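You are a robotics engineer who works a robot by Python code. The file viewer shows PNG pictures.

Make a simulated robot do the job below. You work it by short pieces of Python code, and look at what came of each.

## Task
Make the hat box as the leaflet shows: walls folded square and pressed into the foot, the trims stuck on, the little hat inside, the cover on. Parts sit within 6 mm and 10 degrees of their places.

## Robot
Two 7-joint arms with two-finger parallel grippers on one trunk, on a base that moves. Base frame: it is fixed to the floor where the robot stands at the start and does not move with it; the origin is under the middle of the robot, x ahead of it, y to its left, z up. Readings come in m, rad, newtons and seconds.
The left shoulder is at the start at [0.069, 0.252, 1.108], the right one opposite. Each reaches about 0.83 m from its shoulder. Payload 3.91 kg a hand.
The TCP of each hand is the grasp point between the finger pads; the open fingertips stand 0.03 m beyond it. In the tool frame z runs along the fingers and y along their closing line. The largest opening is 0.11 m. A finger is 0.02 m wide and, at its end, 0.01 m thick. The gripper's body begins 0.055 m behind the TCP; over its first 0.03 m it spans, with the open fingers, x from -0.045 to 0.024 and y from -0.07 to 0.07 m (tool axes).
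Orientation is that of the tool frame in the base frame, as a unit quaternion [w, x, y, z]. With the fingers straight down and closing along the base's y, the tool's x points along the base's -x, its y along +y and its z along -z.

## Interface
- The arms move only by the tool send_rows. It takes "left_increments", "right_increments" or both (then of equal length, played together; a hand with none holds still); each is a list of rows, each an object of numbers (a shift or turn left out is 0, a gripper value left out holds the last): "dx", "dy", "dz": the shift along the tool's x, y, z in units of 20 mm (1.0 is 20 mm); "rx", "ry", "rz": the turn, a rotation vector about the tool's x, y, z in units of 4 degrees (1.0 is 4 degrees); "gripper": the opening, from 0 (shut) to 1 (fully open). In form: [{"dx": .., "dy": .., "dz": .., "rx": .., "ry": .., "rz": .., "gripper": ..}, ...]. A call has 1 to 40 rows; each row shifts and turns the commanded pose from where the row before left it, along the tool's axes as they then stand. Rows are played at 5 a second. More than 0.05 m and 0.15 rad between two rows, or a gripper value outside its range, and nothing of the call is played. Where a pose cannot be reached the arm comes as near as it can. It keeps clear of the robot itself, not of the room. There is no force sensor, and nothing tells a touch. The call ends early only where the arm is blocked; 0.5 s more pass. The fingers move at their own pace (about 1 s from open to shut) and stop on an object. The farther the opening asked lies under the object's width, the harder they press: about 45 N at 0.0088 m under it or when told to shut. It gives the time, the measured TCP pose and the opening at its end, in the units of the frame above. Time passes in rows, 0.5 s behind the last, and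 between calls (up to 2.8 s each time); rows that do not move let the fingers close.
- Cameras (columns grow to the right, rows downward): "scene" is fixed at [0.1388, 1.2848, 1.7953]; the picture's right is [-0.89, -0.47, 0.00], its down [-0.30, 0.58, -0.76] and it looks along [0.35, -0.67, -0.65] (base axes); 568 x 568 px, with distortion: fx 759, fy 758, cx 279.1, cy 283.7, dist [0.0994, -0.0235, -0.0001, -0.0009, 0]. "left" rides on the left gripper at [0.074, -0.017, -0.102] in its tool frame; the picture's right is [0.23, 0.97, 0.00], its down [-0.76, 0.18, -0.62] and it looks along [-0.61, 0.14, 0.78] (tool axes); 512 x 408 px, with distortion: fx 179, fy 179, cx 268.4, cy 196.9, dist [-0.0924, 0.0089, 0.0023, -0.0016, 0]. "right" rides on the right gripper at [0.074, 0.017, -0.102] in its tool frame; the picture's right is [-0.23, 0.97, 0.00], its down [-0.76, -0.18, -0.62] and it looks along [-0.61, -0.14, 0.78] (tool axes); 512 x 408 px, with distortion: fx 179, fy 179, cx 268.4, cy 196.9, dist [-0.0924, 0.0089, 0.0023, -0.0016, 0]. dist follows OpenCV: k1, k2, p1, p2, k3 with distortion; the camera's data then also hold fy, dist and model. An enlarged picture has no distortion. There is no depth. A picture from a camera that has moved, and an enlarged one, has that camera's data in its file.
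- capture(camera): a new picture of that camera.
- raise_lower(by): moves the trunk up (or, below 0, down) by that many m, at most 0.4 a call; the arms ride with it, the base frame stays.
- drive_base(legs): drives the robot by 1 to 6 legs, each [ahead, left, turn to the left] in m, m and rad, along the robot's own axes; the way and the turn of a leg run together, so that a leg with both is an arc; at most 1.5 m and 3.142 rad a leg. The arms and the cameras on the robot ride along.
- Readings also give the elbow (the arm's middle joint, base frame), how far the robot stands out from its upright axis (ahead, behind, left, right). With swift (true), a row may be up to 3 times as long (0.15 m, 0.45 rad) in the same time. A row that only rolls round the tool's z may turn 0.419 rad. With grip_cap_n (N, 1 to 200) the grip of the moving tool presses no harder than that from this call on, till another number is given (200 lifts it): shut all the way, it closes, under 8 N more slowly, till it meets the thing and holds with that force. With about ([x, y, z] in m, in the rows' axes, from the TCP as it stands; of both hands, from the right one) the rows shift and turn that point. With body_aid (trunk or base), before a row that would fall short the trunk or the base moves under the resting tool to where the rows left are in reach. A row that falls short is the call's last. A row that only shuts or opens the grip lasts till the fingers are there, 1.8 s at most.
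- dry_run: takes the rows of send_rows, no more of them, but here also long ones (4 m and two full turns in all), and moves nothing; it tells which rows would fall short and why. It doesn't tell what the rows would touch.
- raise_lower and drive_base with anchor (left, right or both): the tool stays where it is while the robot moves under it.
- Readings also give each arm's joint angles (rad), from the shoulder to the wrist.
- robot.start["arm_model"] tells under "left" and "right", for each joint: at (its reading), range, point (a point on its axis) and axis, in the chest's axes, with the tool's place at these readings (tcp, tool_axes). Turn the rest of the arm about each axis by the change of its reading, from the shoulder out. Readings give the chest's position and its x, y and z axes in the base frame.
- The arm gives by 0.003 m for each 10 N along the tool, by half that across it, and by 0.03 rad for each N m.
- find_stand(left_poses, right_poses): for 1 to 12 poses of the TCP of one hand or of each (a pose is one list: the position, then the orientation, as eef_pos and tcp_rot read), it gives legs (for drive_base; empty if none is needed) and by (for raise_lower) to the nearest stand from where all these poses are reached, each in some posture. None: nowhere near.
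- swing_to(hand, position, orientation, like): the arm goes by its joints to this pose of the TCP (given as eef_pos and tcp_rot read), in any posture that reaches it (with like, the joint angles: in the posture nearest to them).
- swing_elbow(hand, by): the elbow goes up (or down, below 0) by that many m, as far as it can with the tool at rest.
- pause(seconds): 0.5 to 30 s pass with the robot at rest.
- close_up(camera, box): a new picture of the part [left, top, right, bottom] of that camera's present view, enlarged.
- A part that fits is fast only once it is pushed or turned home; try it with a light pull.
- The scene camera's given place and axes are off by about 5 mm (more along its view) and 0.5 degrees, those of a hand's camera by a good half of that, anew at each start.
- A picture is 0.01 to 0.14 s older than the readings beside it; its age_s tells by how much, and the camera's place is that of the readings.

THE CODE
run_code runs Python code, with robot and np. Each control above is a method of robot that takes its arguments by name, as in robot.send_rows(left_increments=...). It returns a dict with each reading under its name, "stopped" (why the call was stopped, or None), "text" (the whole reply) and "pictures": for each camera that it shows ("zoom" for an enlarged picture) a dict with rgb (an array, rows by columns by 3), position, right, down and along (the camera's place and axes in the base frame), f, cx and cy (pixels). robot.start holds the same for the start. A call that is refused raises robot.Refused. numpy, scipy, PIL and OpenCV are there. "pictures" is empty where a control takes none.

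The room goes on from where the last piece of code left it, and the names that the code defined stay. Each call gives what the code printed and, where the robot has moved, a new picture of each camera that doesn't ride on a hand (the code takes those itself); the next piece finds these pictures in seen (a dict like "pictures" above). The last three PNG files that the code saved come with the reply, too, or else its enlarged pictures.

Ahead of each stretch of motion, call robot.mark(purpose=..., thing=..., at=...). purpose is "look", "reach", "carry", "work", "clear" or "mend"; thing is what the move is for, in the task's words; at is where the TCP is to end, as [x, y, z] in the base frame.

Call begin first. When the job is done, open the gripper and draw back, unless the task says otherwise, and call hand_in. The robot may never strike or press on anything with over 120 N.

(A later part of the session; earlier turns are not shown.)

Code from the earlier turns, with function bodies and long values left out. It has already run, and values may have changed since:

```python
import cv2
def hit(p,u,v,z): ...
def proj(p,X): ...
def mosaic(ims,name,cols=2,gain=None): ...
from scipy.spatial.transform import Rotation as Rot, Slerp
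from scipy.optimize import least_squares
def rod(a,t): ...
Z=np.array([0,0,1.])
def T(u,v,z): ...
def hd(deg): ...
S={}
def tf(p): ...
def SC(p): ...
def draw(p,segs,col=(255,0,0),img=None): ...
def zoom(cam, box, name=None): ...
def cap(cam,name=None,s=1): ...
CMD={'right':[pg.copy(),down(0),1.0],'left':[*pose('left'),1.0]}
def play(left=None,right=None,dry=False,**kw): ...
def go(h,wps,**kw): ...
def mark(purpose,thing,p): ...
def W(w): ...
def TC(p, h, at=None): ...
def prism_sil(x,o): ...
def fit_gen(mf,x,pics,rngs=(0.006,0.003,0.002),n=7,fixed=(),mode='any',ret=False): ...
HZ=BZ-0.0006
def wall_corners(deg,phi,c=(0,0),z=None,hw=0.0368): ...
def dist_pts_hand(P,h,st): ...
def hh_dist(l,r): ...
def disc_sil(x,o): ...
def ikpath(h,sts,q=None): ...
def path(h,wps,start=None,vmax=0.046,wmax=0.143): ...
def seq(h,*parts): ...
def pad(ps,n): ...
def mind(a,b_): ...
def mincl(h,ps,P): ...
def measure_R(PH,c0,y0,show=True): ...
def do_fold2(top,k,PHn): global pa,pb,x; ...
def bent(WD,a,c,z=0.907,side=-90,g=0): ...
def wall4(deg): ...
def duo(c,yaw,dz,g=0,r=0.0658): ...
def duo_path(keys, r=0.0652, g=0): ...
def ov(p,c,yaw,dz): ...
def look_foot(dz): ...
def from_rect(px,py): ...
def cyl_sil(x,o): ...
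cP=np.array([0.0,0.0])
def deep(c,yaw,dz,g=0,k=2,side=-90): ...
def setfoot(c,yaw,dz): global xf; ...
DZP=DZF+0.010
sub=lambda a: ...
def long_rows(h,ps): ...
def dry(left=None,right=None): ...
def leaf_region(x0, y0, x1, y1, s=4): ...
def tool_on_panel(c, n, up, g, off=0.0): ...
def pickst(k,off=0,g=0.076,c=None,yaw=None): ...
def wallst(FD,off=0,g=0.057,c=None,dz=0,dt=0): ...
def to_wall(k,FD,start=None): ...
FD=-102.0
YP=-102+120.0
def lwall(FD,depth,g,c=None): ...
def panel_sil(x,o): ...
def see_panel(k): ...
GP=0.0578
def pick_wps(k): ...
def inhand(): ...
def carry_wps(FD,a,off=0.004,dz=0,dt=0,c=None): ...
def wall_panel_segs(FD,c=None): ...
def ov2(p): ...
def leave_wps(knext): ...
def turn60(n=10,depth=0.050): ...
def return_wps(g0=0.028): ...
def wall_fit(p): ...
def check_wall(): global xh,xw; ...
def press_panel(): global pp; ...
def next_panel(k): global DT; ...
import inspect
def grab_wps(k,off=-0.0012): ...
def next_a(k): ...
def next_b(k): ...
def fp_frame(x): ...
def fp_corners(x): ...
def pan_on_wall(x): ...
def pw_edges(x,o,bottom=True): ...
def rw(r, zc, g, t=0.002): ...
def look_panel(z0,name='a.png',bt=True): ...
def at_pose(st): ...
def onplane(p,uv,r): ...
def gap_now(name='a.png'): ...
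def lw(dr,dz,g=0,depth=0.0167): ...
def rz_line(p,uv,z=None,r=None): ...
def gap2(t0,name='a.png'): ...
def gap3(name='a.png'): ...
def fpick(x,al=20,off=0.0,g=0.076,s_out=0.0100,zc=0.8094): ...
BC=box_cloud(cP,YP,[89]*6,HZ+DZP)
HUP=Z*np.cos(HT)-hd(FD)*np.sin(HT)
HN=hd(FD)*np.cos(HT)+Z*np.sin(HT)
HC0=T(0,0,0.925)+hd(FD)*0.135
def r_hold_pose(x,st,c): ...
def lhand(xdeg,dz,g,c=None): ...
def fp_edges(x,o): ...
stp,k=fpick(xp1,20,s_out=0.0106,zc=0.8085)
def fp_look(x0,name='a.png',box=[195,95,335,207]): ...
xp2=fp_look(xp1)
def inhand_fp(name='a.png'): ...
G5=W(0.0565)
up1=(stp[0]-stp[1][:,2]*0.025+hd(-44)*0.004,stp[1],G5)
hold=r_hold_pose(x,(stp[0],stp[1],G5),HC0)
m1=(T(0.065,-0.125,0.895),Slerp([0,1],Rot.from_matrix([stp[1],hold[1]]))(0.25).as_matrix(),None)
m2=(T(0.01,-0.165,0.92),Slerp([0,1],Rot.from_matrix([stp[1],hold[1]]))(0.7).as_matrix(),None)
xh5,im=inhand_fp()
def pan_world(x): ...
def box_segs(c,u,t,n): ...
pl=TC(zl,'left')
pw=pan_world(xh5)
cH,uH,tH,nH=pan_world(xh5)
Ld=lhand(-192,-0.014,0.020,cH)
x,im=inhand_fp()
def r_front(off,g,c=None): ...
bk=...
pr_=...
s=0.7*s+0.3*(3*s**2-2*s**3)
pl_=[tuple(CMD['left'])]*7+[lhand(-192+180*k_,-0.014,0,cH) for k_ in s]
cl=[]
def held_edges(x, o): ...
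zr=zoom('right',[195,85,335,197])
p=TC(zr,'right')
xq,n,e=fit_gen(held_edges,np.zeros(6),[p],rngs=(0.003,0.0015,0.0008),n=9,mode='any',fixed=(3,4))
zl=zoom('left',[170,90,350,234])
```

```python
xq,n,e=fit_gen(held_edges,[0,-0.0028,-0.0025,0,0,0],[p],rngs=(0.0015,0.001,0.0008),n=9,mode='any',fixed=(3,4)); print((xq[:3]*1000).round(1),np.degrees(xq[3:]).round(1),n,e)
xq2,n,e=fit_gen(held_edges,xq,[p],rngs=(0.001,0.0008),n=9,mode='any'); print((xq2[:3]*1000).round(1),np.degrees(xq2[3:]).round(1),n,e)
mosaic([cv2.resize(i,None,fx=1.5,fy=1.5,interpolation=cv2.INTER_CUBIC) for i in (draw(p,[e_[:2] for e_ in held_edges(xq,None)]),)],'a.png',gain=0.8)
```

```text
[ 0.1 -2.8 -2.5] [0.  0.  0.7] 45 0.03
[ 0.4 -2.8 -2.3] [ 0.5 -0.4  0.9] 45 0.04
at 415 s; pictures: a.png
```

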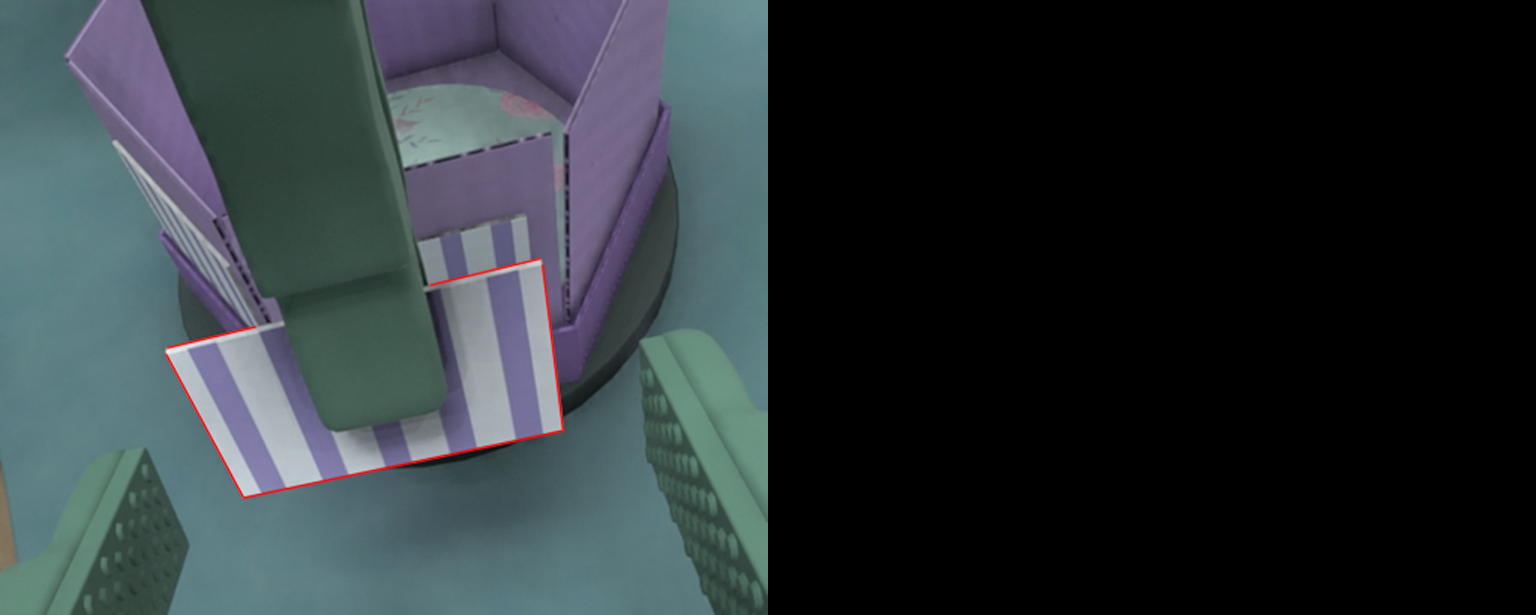

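```python
t0=np.cross(HUP,HN); cQ=cH+HN*0.0002+t0*xq[1]+HUP*(-0.0024)
st=r_front(0.0020,0.076,cQ)
print(hh_dist(tuple(CMD['left']),st))
go('right',[(*st,4),(None,None,W(GP),1),(None,None,None,3)])
zr=zoom('right',[195,95,335,207]); p=TC(zr,'right')
xq3,n,e=fit_gen(held_edges,xq,[p],rngs=(0.0015,0.001,0.0008),n=9,mode='any',fixed=(3,4)); print((xq3[:3]*1000).round(1),np.degrees(xq3[3:]).round(1),n,e)
zl=zoom('left',[220,110,320,190])
mosaic([cv2.resize(i,None,fx=1.5,fy=1.5,interpolation=cv2.INTER_CUBIC) for i in (draw(p,[e_[:2] for e_ in held_edges(xq3,None)]),zl['rgb'])],'a.png',gain=0.8)
```

```text
0.025455809597800104
t 417.8
right at [-0.0341 -0.1584  0.9331] err mm [ 2.3 -0.9 -1.5] rot err deg [ 0.37  0.31 -0.18] grip 0.0598 q [ 1.6   1.13 -1.27  2.01 -1.07  0.68 -0.88]
[ 0.3 -3.  -1.4] [0.  0.  0.6] 45 0.07
at 418 s; pictures: scene, a.png
```

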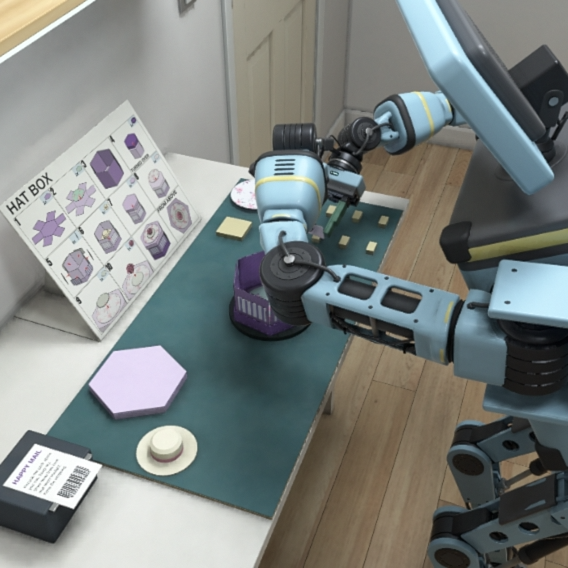

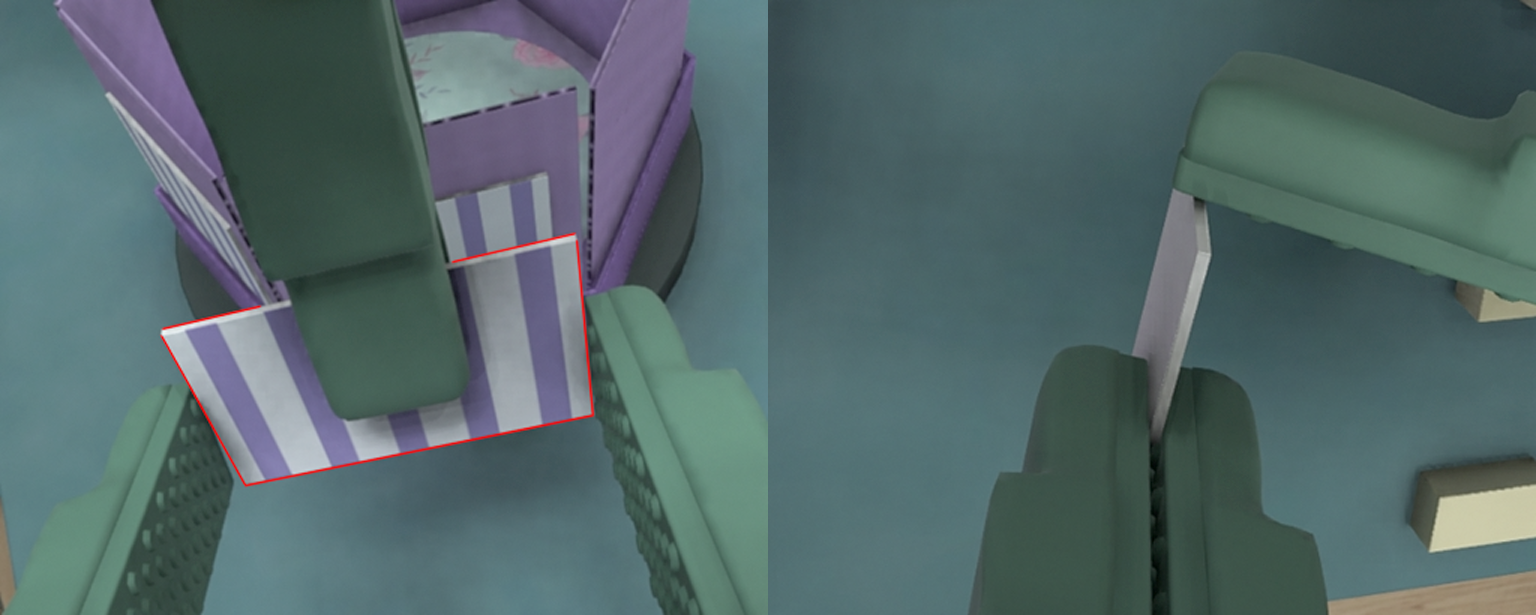

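```python
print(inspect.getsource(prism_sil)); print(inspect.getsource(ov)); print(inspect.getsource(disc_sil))
zr=zoom('right',[165,40,365,200]); p=TC(zr,'right'); zs=SC(zoom('scene',[222,250,322,350])); zl=TC(cap('left'),'left')
mosaic([cv2.resize(i,None,fx=1.4,fy=1.4,interpolation=cv2.INTER_CUBIC) for i in (ov(p,cP,YP,DZP),ov(zs,cP,YP,DZP),zr['rgb'],zs['rgb'])],'a.png',gain=0.7)
```

```text
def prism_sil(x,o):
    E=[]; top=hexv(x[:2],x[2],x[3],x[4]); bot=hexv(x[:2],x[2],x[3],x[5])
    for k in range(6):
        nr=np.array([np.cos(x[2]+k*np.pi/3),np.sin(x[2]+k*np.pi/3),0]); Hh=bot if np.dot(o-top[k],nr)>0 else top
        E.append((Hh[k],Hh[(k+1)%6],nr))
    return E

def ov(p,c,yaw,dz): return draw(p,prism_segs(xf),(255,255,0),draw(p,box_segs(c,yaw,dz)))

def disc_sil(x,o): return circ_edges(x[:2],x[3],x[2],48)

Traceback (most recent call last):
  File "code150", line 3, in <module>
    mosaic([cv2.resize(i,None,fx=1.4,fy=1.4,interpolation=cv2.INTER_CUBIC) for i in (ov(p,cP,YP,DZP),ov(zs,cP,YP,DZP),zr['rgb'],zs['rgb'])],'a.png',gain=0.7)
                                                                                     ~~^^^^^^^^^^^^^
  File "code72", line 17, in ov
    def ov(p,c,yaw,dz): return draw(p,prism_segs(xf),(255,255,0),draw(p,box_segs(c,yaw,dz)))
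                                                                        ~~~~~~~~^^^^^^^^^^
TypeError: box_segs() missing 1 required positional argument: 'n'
at 418 s; pictures: 721_zoom.png, 722_zoom.png
```

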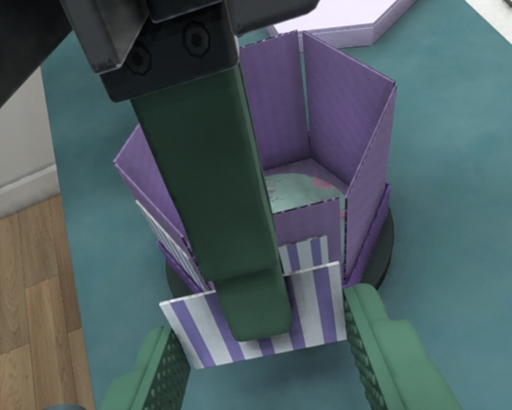

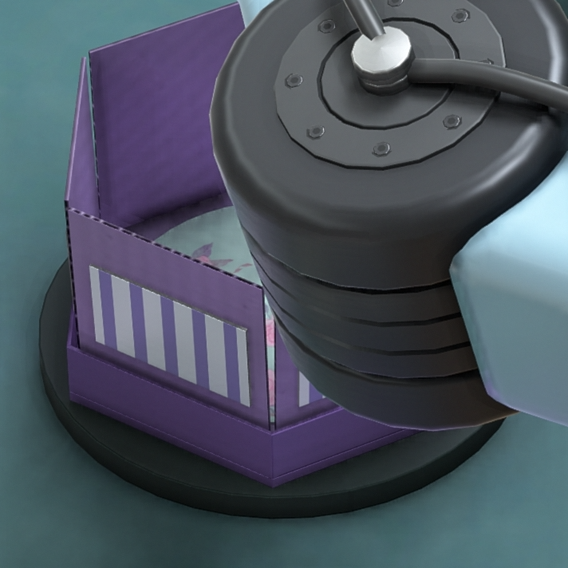

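```python
pan_segs=box_segs
def box_segs(c,yaw,dz,phis=None):
    out=[]
    for k in range(6):
        w=wall_corners(60*k+yaw,89.5 if phis is None else phis[k],c,HZ+dz); out+=[(w[i],w[(i+1)%4]) for i in range(4)]
    return out
def foot_edges(x,o):
    E=[]
    for k in range(6):
        dg=np.degrees(x[2])+60*k; n=hd(dg); t=hd(dg+90); c=T(x[0],x[1],0)+n*0.069
        if np.dot(o-c,n)>0.25*np.linalg.norm((o-c)[:2]):
            E+=[(c-t*0.0398+Z*0.8185,c+t*0.0398+Z*0.8185,-Z)]
    return E
def foot_fit(pics,x0):
    x,n,e=fit_gen(foot_edges,x0,pics,rngs=(0.003,0.0015),n=11,mode='purple'); print('foot mm',(x[:2]*1000).round(1),'yaw',np.degrees(x[2]).round(1),n,e); return x
xft=foot_fit([zs],[0,0,np.radians(YP)])
print(tf(hit(zs,70,402,0.8185)),tf(hit(zs,275,485,0.8185)),tf(T(0,0,0)+hd(48)*0.0797),tf(T(0,0,0)+hd(108)*0.0797))
def ovf(p,x):
    c=x[:2]; y=np.degrees(x[2]); sg=[]
    for k in range(6):
        a_,b_=[T(c[0],c[1],0)+hd(y+60*k+s)*0.0797 for s in(-30,30)]; sg+=[(a_+Z*0.8185,b_+Z*0.8185),(a_+Z*0.8426,b_+Z*0.8426),(a_+Z*0.8185,a_+Z*0.8426)]
    return draw(p,sg,(255,255,0),draw(p,box_segs(c,y,DZP)))
mosaic([cv2.resize(i,None,fx=1.4,fy=1.4,interpolation=cv2.INTER_CUBIC) for i in (ovf(p,xft),ovf(zs,xft))],'a.png',gain=0.7)
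```

```text
foot mm [ 1.2 -1.2] yaw 18.9 6 0.04
[0.053  0.0597 0.8185] [-0.0251  0.0731  0.8185] [0.0533 0.0592 0.    ] [-0.0246  0.0758  0.    ]
at 418 s; pictures: a.png
```

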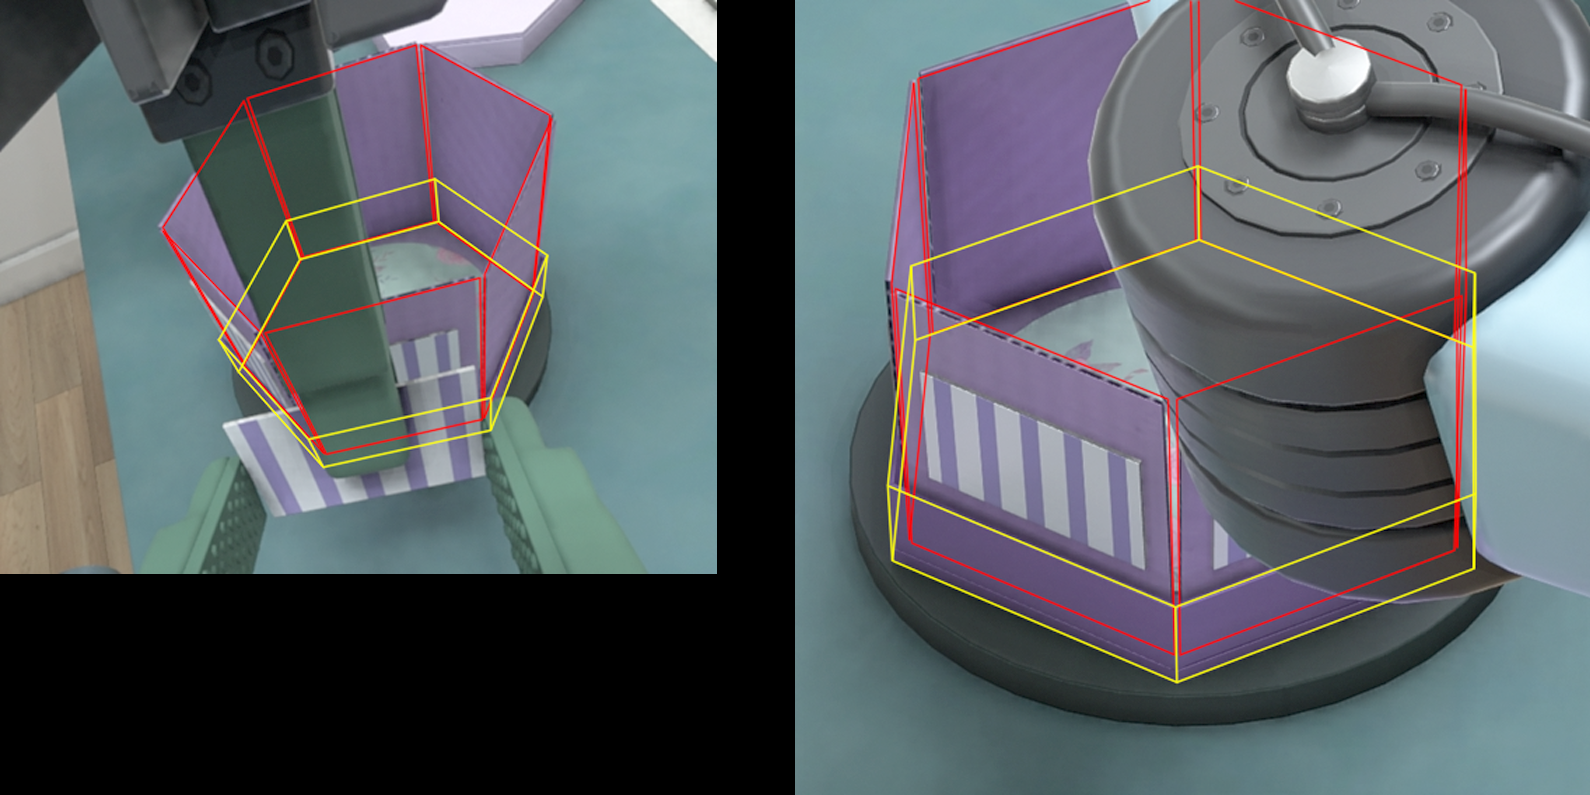

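```python
cB5=np.array([0.0008,-0.0008])
pl_=path('left',[(None,None,W(0.024),1),(None,None,None,2),(*lhand(-12,0.014,0.024,cH),3),(*lwall(FD+60,-0.022,0.028,cB5),9),(*lwall(FD+60,0.024,0.028,cB5),4),(None,None,W(0.006),1),(None,None,0,1),(None,None,None,2)])
s=np.linspace(0,1,11)[1:]; s=0.5*s+0.5*(3*s**2-2*s**3)
pl_+=[lwall(FD+60-60*k_,0.024,0,cB5*(1-k_)) for k_ in s]
pl_+=path('left',[(None,None,W(0.028),1),(None,None,None,2),(*lwall(FD,0.012,0.028),2)],start=pl_[-1])
n_=len(pl_)
pr_=path('right',[(None,None,None,6),(*rw(0.125,0.8753,GP,t=0.0),12),(None,None,None,n_-18-6),(*rw(0.0700,0.8653,GP,t=0.0),8)])
print(len(pl_),len(pr_),'apart',mind(pl_,pr_)); print(mincl('left',pl_[:20],BC))
assert mind(pl_,pr_)>10 and len(pr_)<=40
mark('mend','striped panel',pr_[-1][0])
play(left=pl_,right=pr_)
x6,y6=gap3()
```

```text
41 43 apart 16.4
[51, 51, 51, 53, 59, 61, 58, 54, 49, 45, 43, 42, 41, 38, 36, 33, 29, 26, 18, 13]
Traceback (most recent call last):
  File "code152", line 9, in <module>
    assert mind(pl_,pr_)>10 and len(pr_)<=40
           ^^^^^^^^^^^^^^^^^^^^^^^^^^^^^^^^^
AssertionError
at 418 s; pictures: none, as the robot has not moved
```

```python
k0=n_-15
mark('mend','striped panel',pr_[-1][0])
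play(left=pl_[:k0],right=pr_[:k0])
assert S['left_grip_width']<0.002 and S['right_grip_width']>0.0588
play(left=pl_[k0:],right=pr_[k0:])
x6,y6=gap3()
```

```text
t 423.9
left at [ 0.0498 -0.0442  0.9057] err mm [ 0.1  0.6 -0.3] rot err deg [ 0.    0.   -0.12] grip 0.0006 q [ 1.96 -0.05 -1.44  1.04 -1.73  1.63  1.92]
right at [-0.0312 -0.1506  0.8797] err mm [ 0.9  0.1 -0.3] rot err deg [ 0.02  0.17 -0.22] grip 0.0598 q [ 1.24  1.04 -1.1   1.87 -0.7   0.6  -1.44]
t 427.6
left at [-0.0149 -0.0632  0.916 ] err mm [-1.3  1.1 -2. ] rot err deg [ 0.12  0.22 -0.08] grip 0.0274 q [ 1.98 -0.01 -1.47  1.33 -1.69  1.65  1.12]
right at [-0.0189 -0.0959  0.8694] err mm [ 1.7  1.  -0.6] rot err deg [ 0.02  0.17 -0.22] grip 0.0598 q [ 1.31  0.91 -1.19  1.84 -0.82  0.51 -1.33]
panel r,t,z [ 71.9   1.4 860.9] 2.2 39 0.08
wall top z,r,t [903.   66.5  -1. ] 21 0.1 gap mm 25.0
at 428 s; pictures: scene, a.png
```

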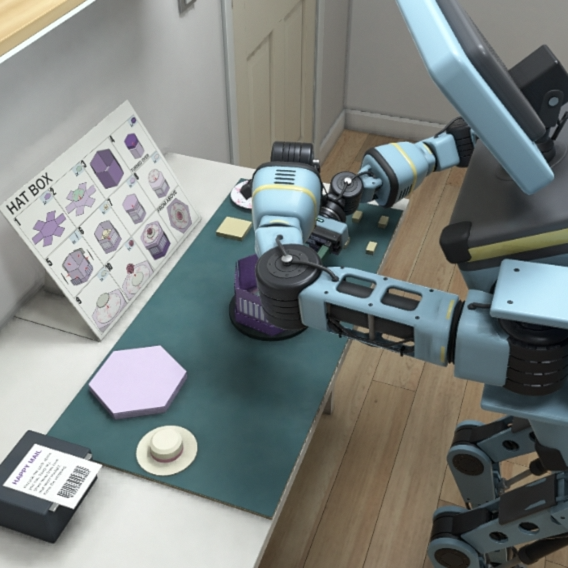

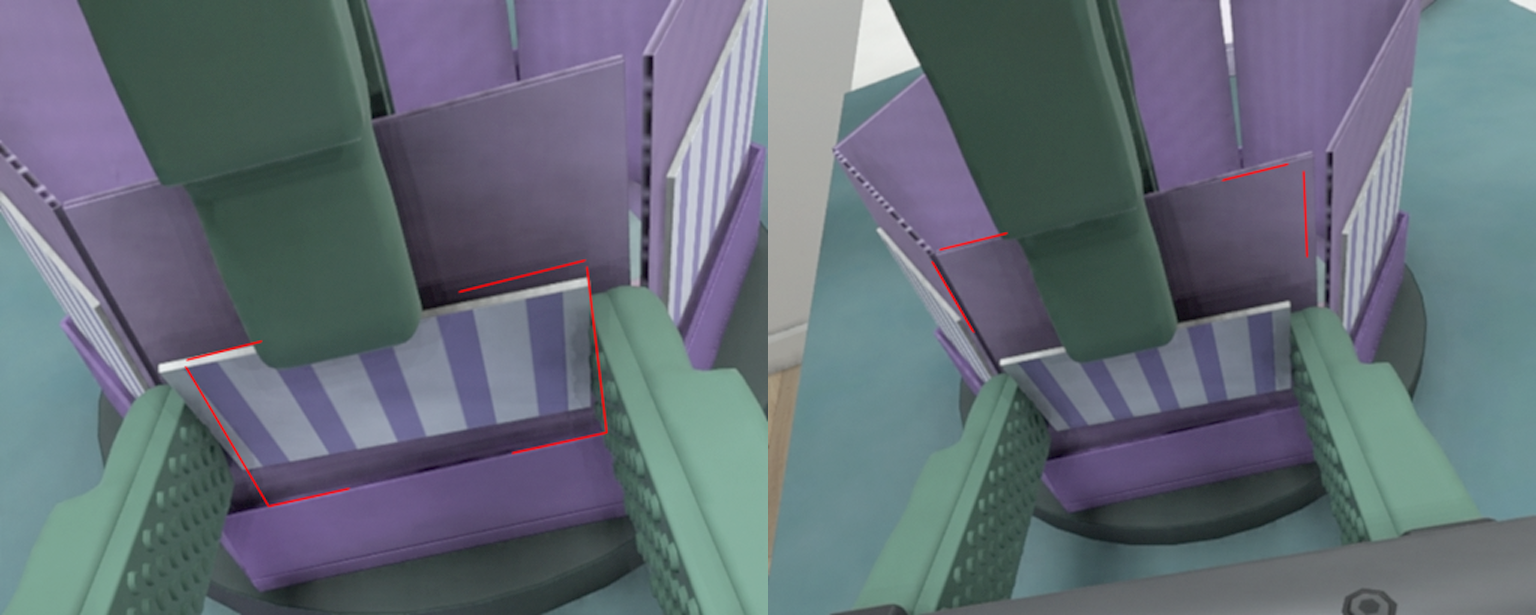

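```python
z=zoom('right',[195,95,335,207]); p=TC(z,'right')
def pw_c(x):
    c,n,t,u=pan_on_wall(x); return [c-t*0.03+u*0.017,c+t*0.03+u*0.017,c+t*0.03-u*0.017,c-t*0.03-u*0.017]
uv=np.array([(161,372),(587,285),(591,407),(243,468)])/1.5-0.17
s=least_squares(lambda x:(proj(p,pw_c(x))-uv).ravel(),[0.072,0,0.866,0.3,0,0],x_scale=[1e-3]*3+[0.02]*3); print((s.x[:3]*1000).round(1),np.degrees(s.x[3:]).round(1),s.fun.round(1))
x,n,e=fit_gen(lambda x,o:pw_edges(x,o,True),s.x,[p],rngs=(0.001,0.0008),n=9,mode='any'); print((x[:3]*1000).round(1),np.degrees(x[3:]).round(1),n,e); x5=x
print([((c-T(0,0,0))@hd(FD)*1000).round(1) for c in pw_c(x)],[c[2].round(4) for c in pw_c(x)])
zl=zoom('left',[220,120,340,216])
mosaic([cv2.resize(i,None,fx=1.5,fy=1.5,interpolation=cv2.INTER_CUBIC) for i in (draw(p,[e_[:2] for e_ in pw_edges(x,None,True)]),zl['rgb'])],'a.png',gain=0.6)
```

```text
[ 74.   -0.2 865.8] [17.1 -1.1  0.3] [-0.7 -0.5  0.5  0.4 -0.8 -0.4  1.1  0.5]
[ 74.5  -0.2 866.1] [17.5 -0.9  0.1] 66 0.04
[np.float64(79.2), np.float64(80.0), np.float64(69.8), np.float64(68.9)] [np.float64(0.8824), np.float64(0.8822), np.float64(0.8497), np.float64(0.8499)]
at 428 s; pictures: a.png
```

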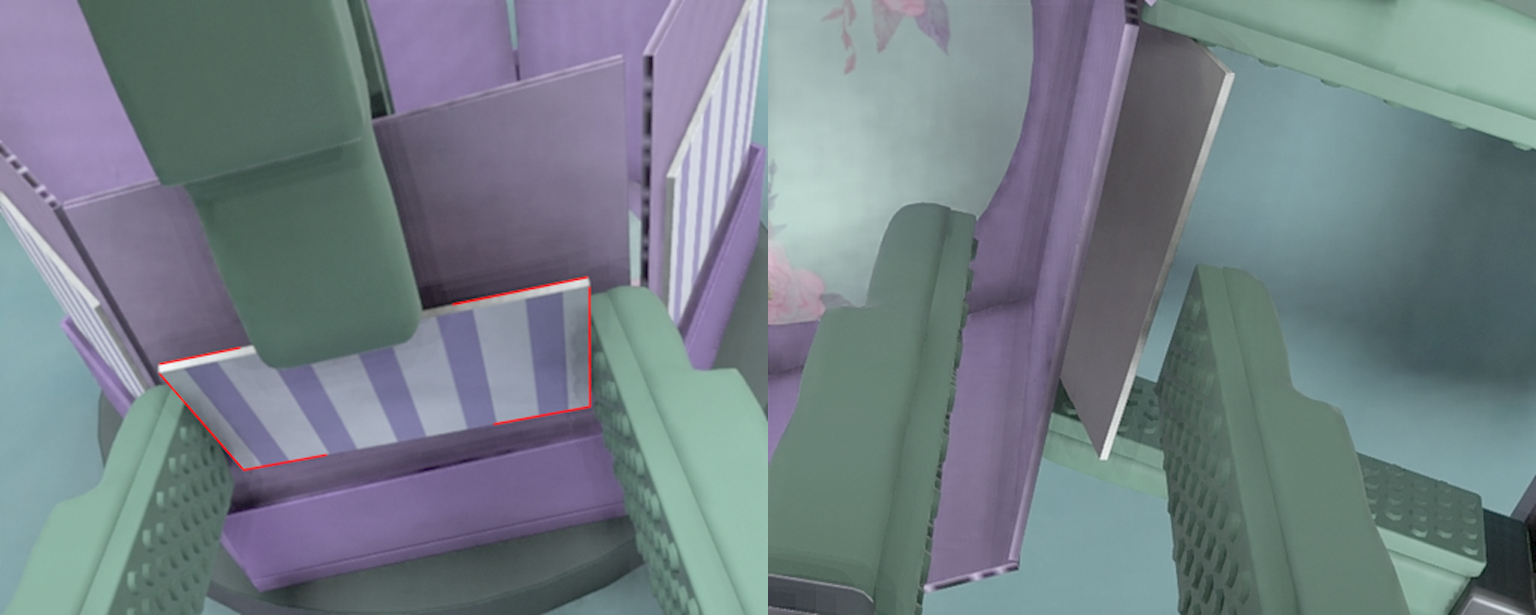

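```python
a_,b_=onplane(p,(65,209),0.0655),onplane(p,(622,61),0.0655); print(a_,b_,(a_+b_)/2,b_[0]-a_[0])
tw=float((a_[0]+b_[0])/2000)+0.0002
assert abs(tw)<0.003
mark('work','striped panel',lw(0.0013,0,0,0.046)[0])
pr_=path('right',[(*rw(0.0676,0.8660,GP,t=tw),3)])
pl_=path('left',[(None,None,W(0.040),1),(None,None,None,2),(*lw(0.0013,0,0.040,0.046),4),(None,None,W(0.0055),4),(None,None,None,1)])
play(left=pl_,right=pr_)
x6,y6=gap3('b.png')
```

```text
[-36.501  901.4004] [ 37.539  902.8455] [  0.519  902.1229] 74.0400516658668
t 431.4
left at [-0.0146 -0.0635  0.8838] err mm [-0.6  2.2 -0.2] rot err deg [ 0.01  0.23 -0.08] grip 0.0065 q [ 1.93 -0.02 -1.51  1.31 -1.72  1.6   1.11]
right at [-0.0187 -0.0935  0.8699] err mm [ 0.7  1.2 -0.8] rot err deg [ 0.14  0.29 -0.23] grip 0.0598 q [ 1.32  0.91 -1.19  1.83 -0.83  0.51 -1.33]
panel r,t,z [ 70.7   0.6 866.3] -0.5 56 0.06
wall top z,r,t [904.3  66.5  -1.1] 21 0.06 gap mm 21.0
at 432 s; pictures: scene, b.png
```

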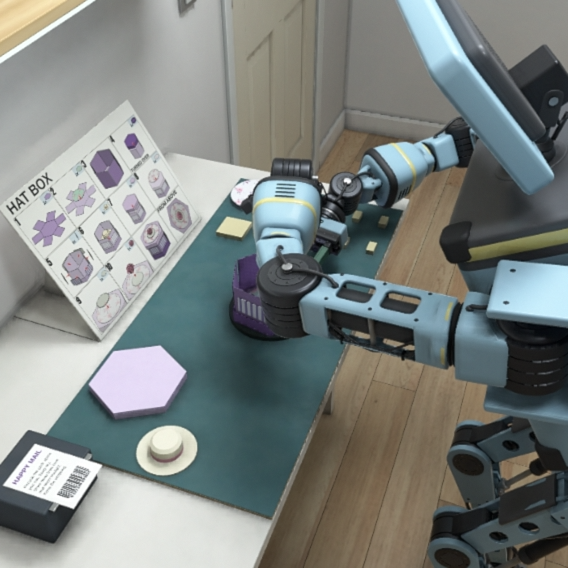

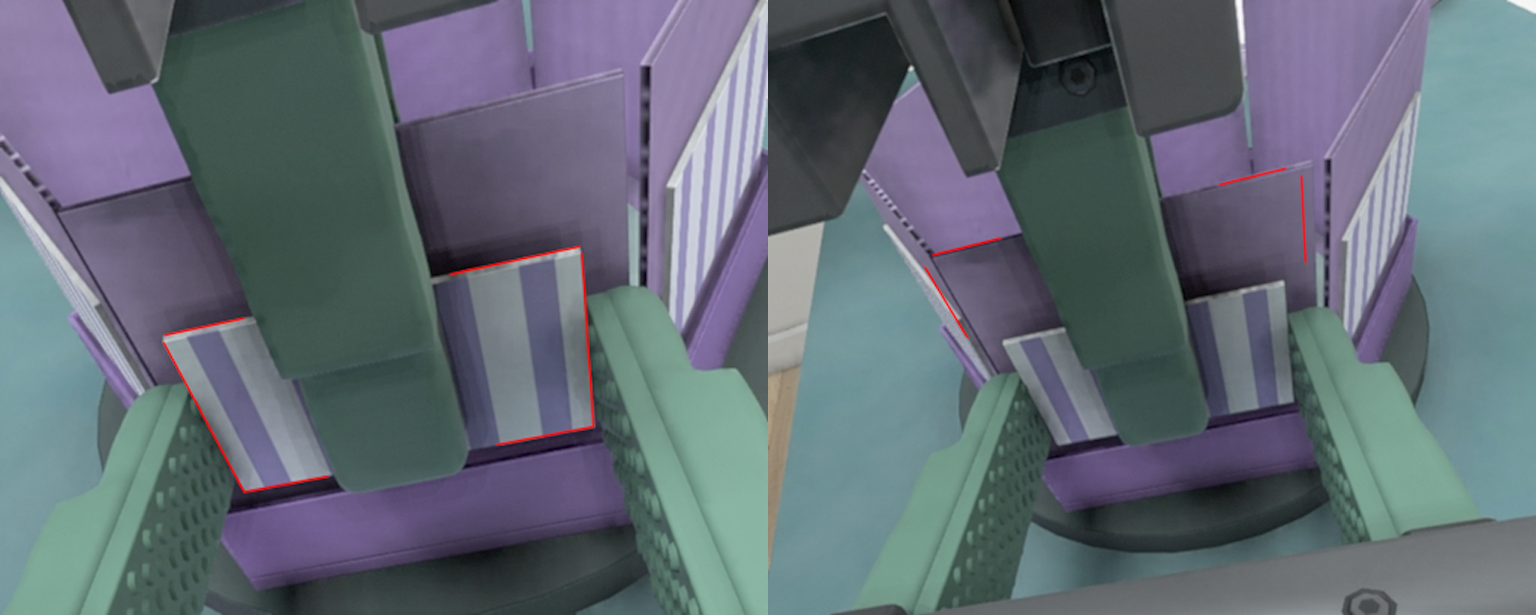

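```python
play(left=path('left',[(None,None,W(0.0013),1),(None,None,None,7)]))
x6,y6=gap3('b.png')
```

```text
t 433.6
left at [-0.013  -0.0634  0.8842] err mm [0.9 2.3 0.2] rot err deg [ 0.24  0.22 -0.08] grip 0.0014 q [ 1.94 -0.02 -1.51  1.31 -1.72  1.6   1.11]
panel r,t,z [ 66.9   0.5 865.9] 0.5 56 0.09
wall top z,r,t [903.1  64.7   0.2] 24 0.03 gap mm 20.2
at 434 s; pictures: scene, b.png
```

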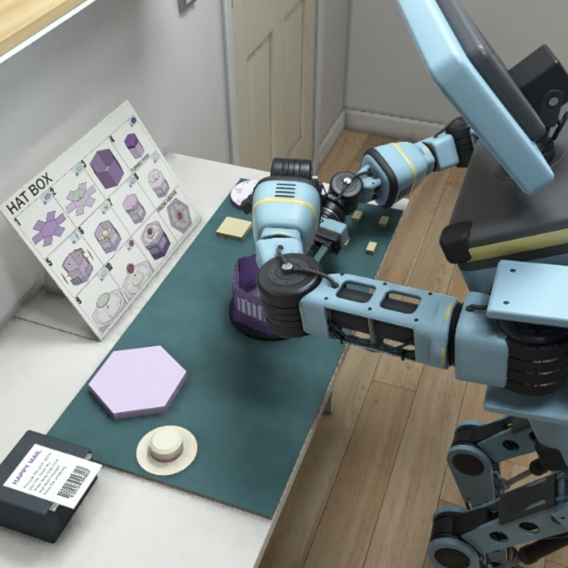

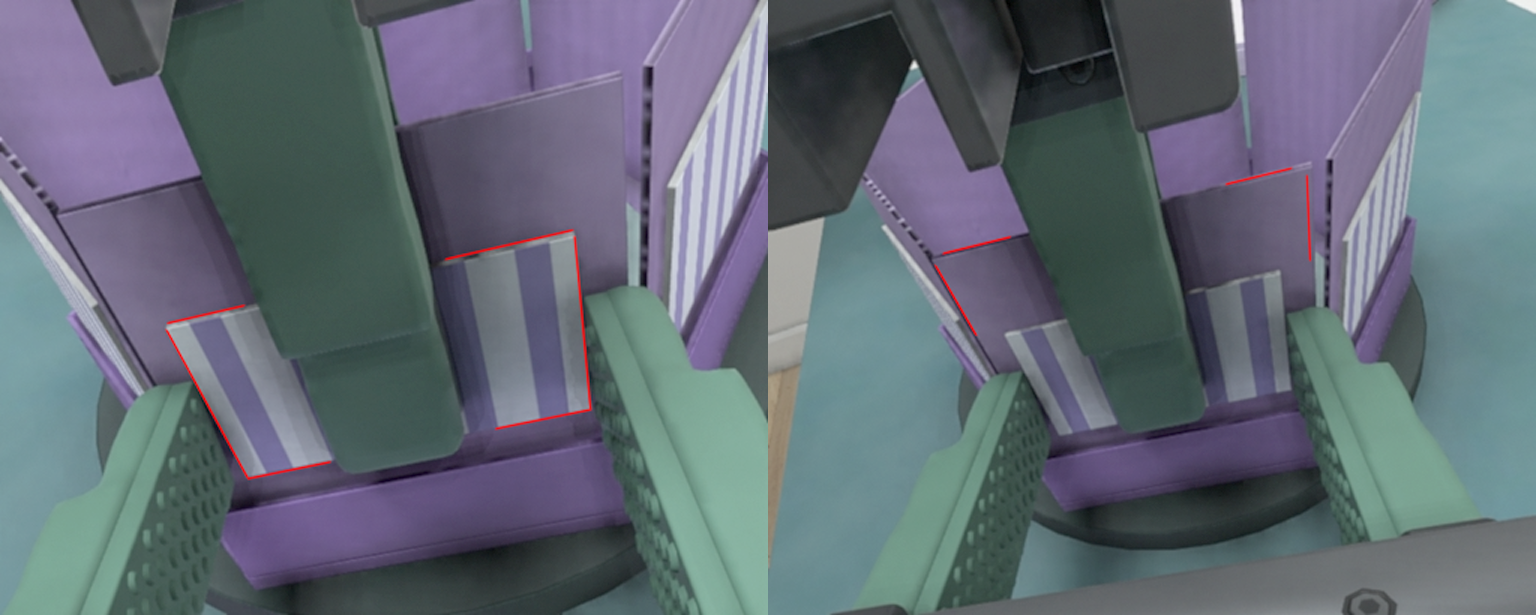

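```python
play(left=path('left',[(None,None,W(0.014),1),(None,None,None,3)]),right=path('right',[(None,None,None,4),(*rw(0.0698,0.8660,GP,t=tw),2)]))
x6,y6=gap3()
```

```text
t 435.5
left at [-0.014  -0.0641  0.8847] err mm [-0.1  1.6  0.7] rot err deg [ 0.11 -0.23 -0.2 ] grip 0.0132 q [ 1.93 -0.02 -1.51  1.3  -1.72  1.6   1.11]
right at [-0.0187 -0.0957  0.8692] err mm [ 1.1  1.1 -1.5] rot err deg [ 0.04  0.06 -0.11] grip 0.0596 q [ 1.31  0.91 -1.18  1.83 -0.82  0.51 -1.33]
panel r,t,z [ 69.    0.6 865.9] 0.3 56 0.09
wall top z,r,t [903.4  66.5   1.3] 26 0.11 gap mm 20.5
at 436 s; pictures: scene, a.png
```

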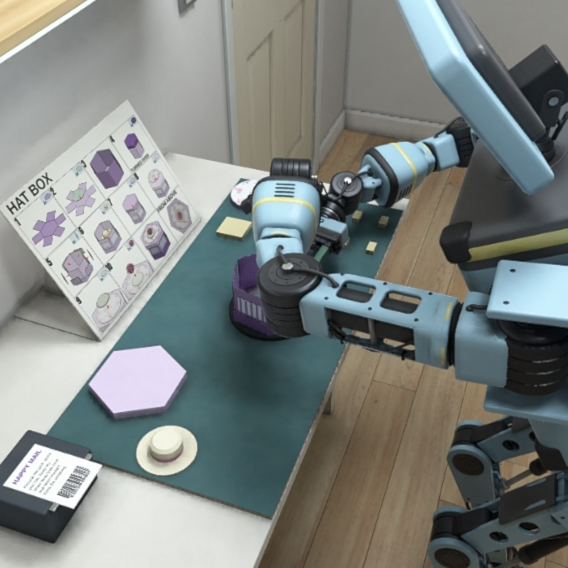

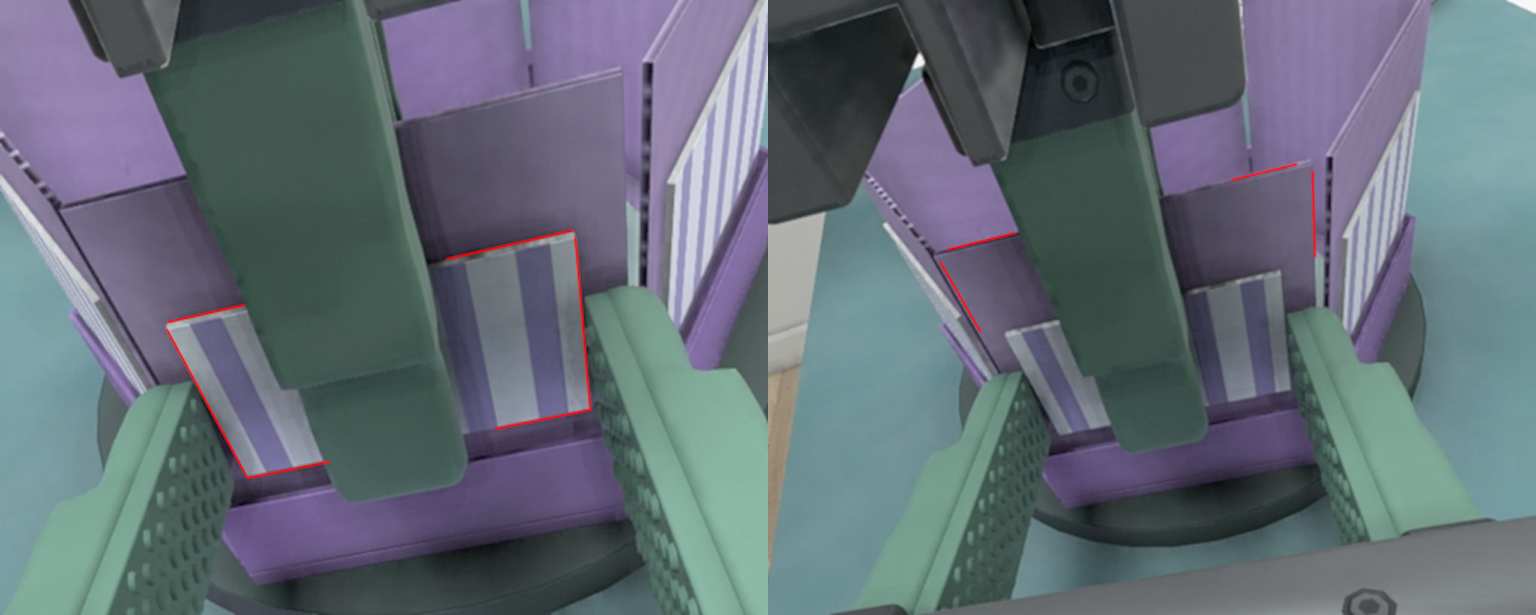

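```python
za=zoom('right',[165,70,365,230]); la=zoom('left',[220,120,340,216])
go('right',[(*rw(0.0723,0.8660,GP,t=tw),2)])
zb=zoom('right',[165,70,365,230]); lb=zoom('left',[220,120,340,216])
def anag(a_,b_):
    g=lambda i:(255*(i['rgb'].mean(2)/255.)**0.6).astype(np.uint8); return np.dstack([g(a_),g(b_),g(b_)])
mosaic([cv2.resize(i,None,fx=1.5,fy=1.5,interpolation=cv2.INTER_CUBIC) for i in (anag(za,zb),anag(la,lb))],'a.png')
```

```text
t 436.2
right at [-0.0205 -0.0991  0.8706] err mm [-0.1  0.2 -0.1] rot err deg [ 0.04  0.06 -0.11] grip 0.0596 q [ 1.31  0.92 -1.18  1.84 -0.82  0.52 -1.34]
at 436 s; pictures: scene, a.png
```

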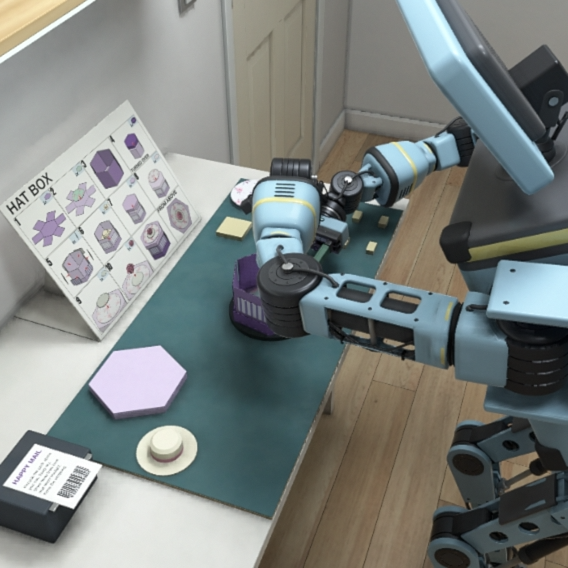

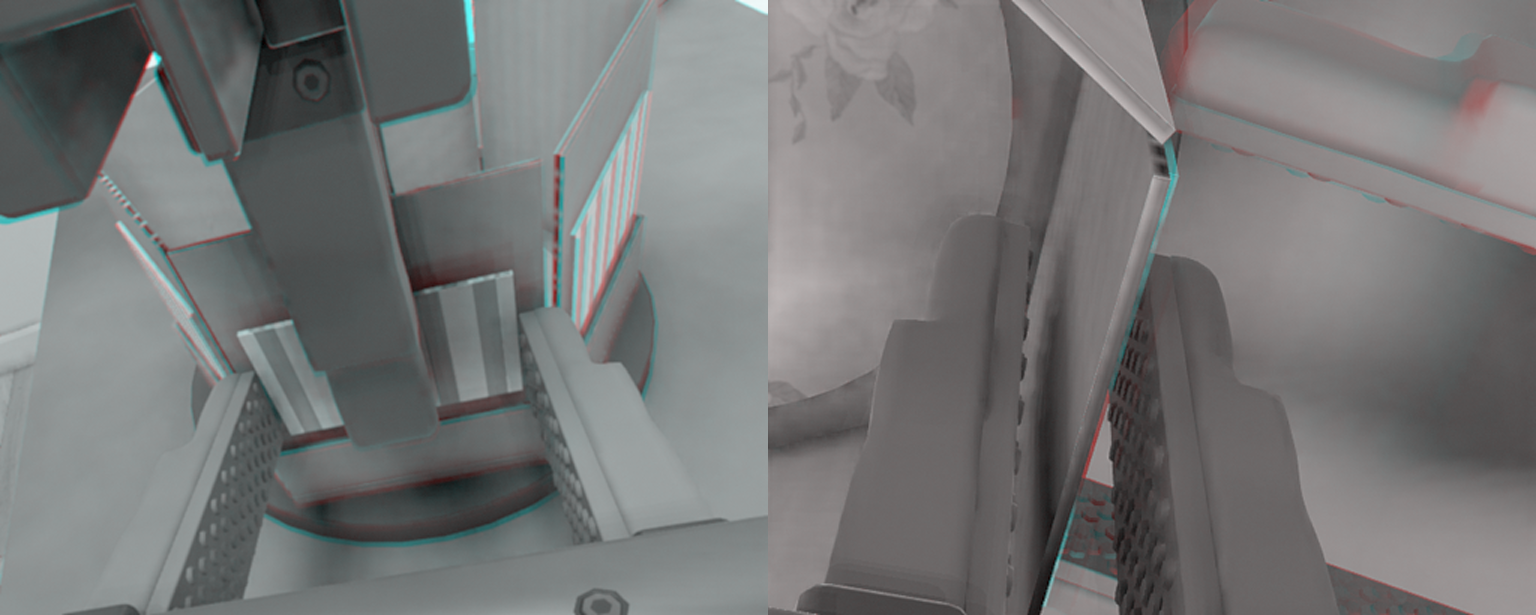

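```python
def pinch_test(gp,hold=7):
    global la,lb
    play(left=path('left',[(None,None,None,2),(None,None,W(0.0055),1),(None,None,None,1),(None,None,W(gp),1),(None,None,None,hold)]),right=path('right',[(*rw(0.0676,0.8664,GP,t=tw),3)]))
    x6,y6=gap3('b.png'); za=zoom('right',[165,70,365,230]); la=zoom('left',[220,120,340,216])
    play(left=path('left',[(None,None,W(0.014),1),(None,None,None,3)]),right=path('right',[(None,None,None,4),(*rw(0.0718,0.8664,GP,t=tw),3)]))
    zb=zoom('right',[165,70,365,230]); lb=zoom('left',[220,120,340,216])
    mosaic([cv2.resize(i,None,fx=1.5,fy=1.5,interpolation=cv2.INTER_CUBIC) for i in (anag(za,zb),anag(la,lb))],'a.png')
pinch_test(0.0003)
```

```text
t 438.8
left at [-0.0134 -0.0638  0.8846] err mm [0.5 1.8 0.6] rot err deg [ 0.22 -0.12 -0.31] grip 0.0017 q [ 1.93 -0.02 -1.51  1.3  -1.72  1.6   1.11]
right at [-0.0181 -0.0941  0.8707] err mm [ 1.3  0.6 -0.4] rot err deg [ 0.08  0.11 -0.17] grip 0.0596 q [ 1.32  0.91 -1.18  1.83 -0.83  0.51 -1.33]
panel r,t,z [ 66.9   0.6 866.2] 0.2 53 0.07
wall top z,r,t [902.5  64.7  -0.3] 23 0.14 gap mm 19.2
t 440.8
left at [-0.0143 -0.0653  0.8842] err mm [-0.4  0.3  0.2] rot err deg [ 0.    0.   -0.31] grip 0.0136 q [ 1.93 -0.02 -1.51  1.31 -1.72  1.6   1.11]
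right at [-0.0184 -0.0967  0.8709] err mm [ 1.8  2.2 -0.2] rot err deg [ 0.08  0.11 -0.17] grip 0.0596 q [ 1.31  0.92 -1.18  1.83 -0.82  0.52 -1.33]
at 441 s; pictures: scene, b.png, a.png
```

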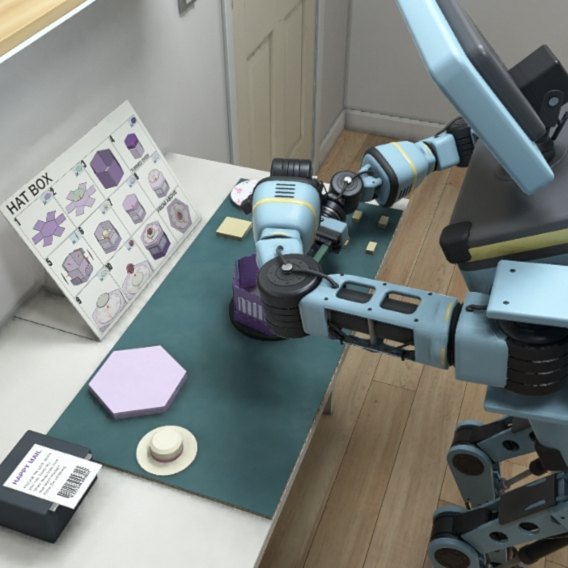

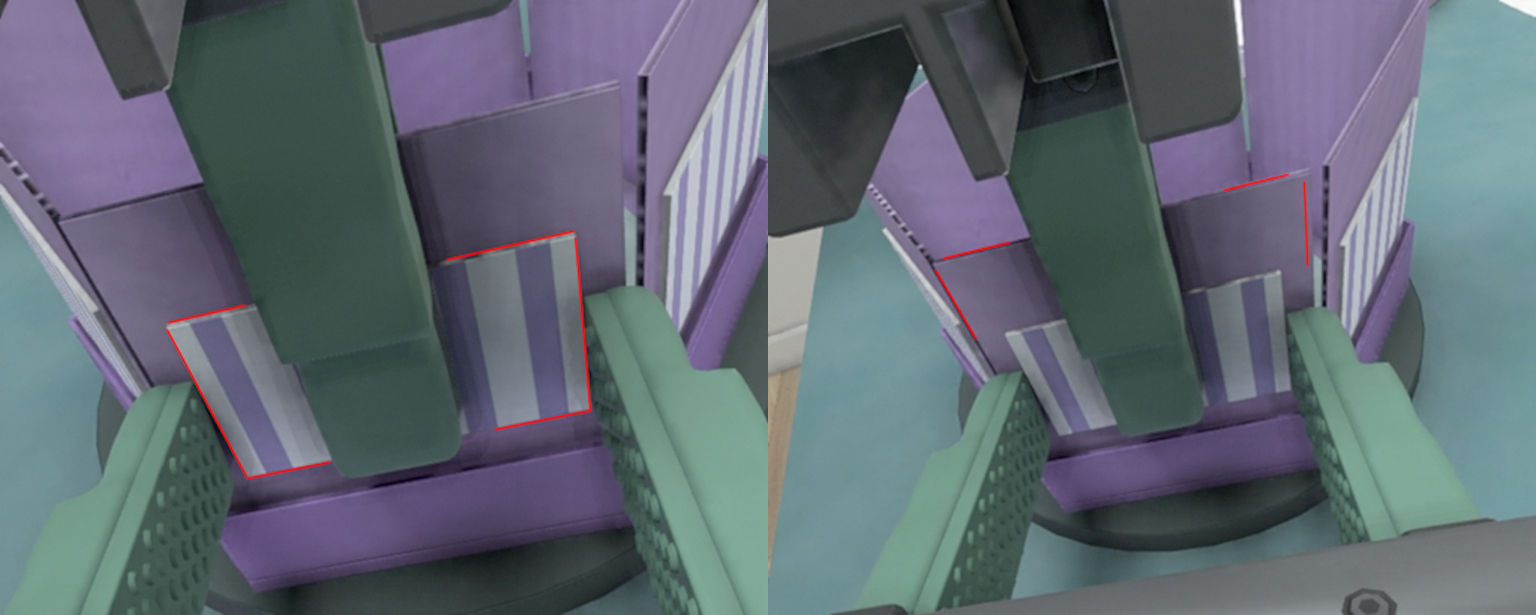

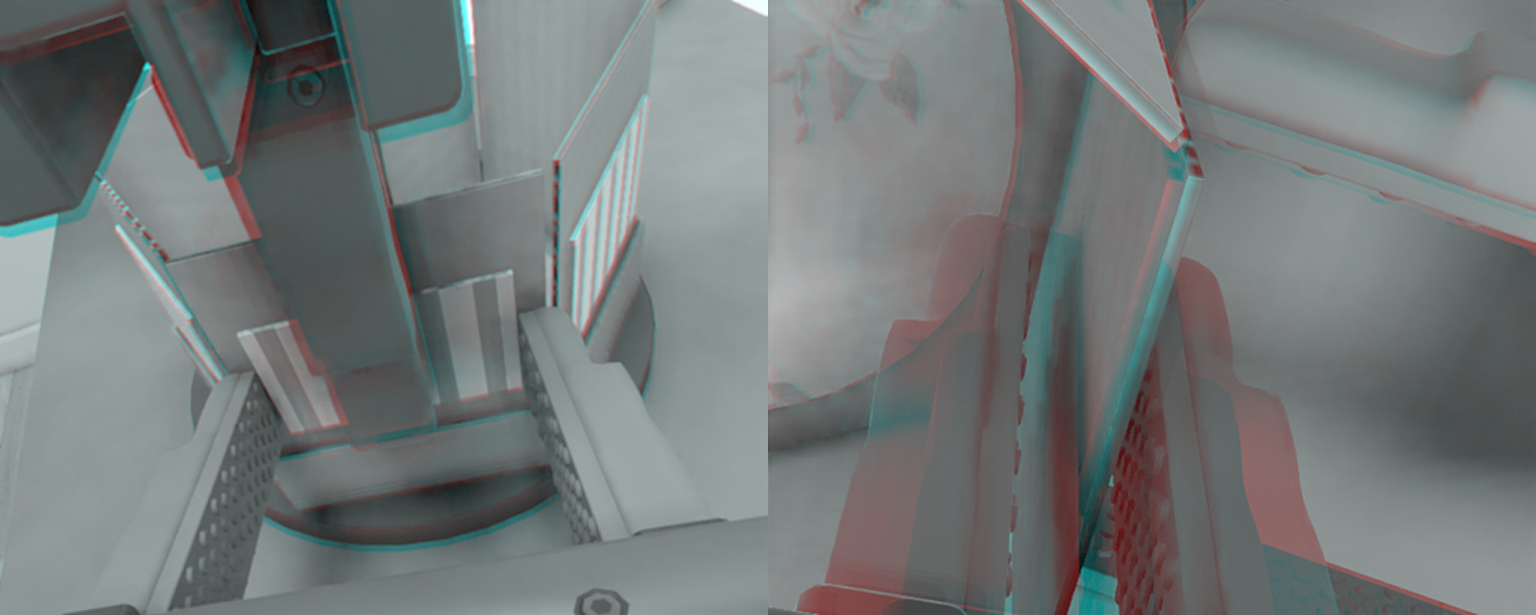

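```python
za=zoom('right',[165,70,365,230]); la=zoom('left',[220,120,340,216])
go('right',[(*rw(0.0743,0.8664,GP,t=tw),2)])
zb=zoom('right',[165,70,365,230]); lb=zoom('left',[220,120,340,216])
mosaic([cv2.resize(i,None,fx=1.5,fy=1.5,interpolation=cv2.INTER_CUBIC) for i in (anag(za,zb),anag(la,lb))],'a.png')
```

```text
t 441.4
right at [-0.0188 -0.1008  0.8702] err mm [ 2.   0.5 -0.9] rot err deg [ 0.08  0.11 -0.17] grip 0.058 q [ 1.31  0.92 -1.17  1.83 -0.82  0.52 -1.34]
at 441 s; pictures: scene, a.png
```

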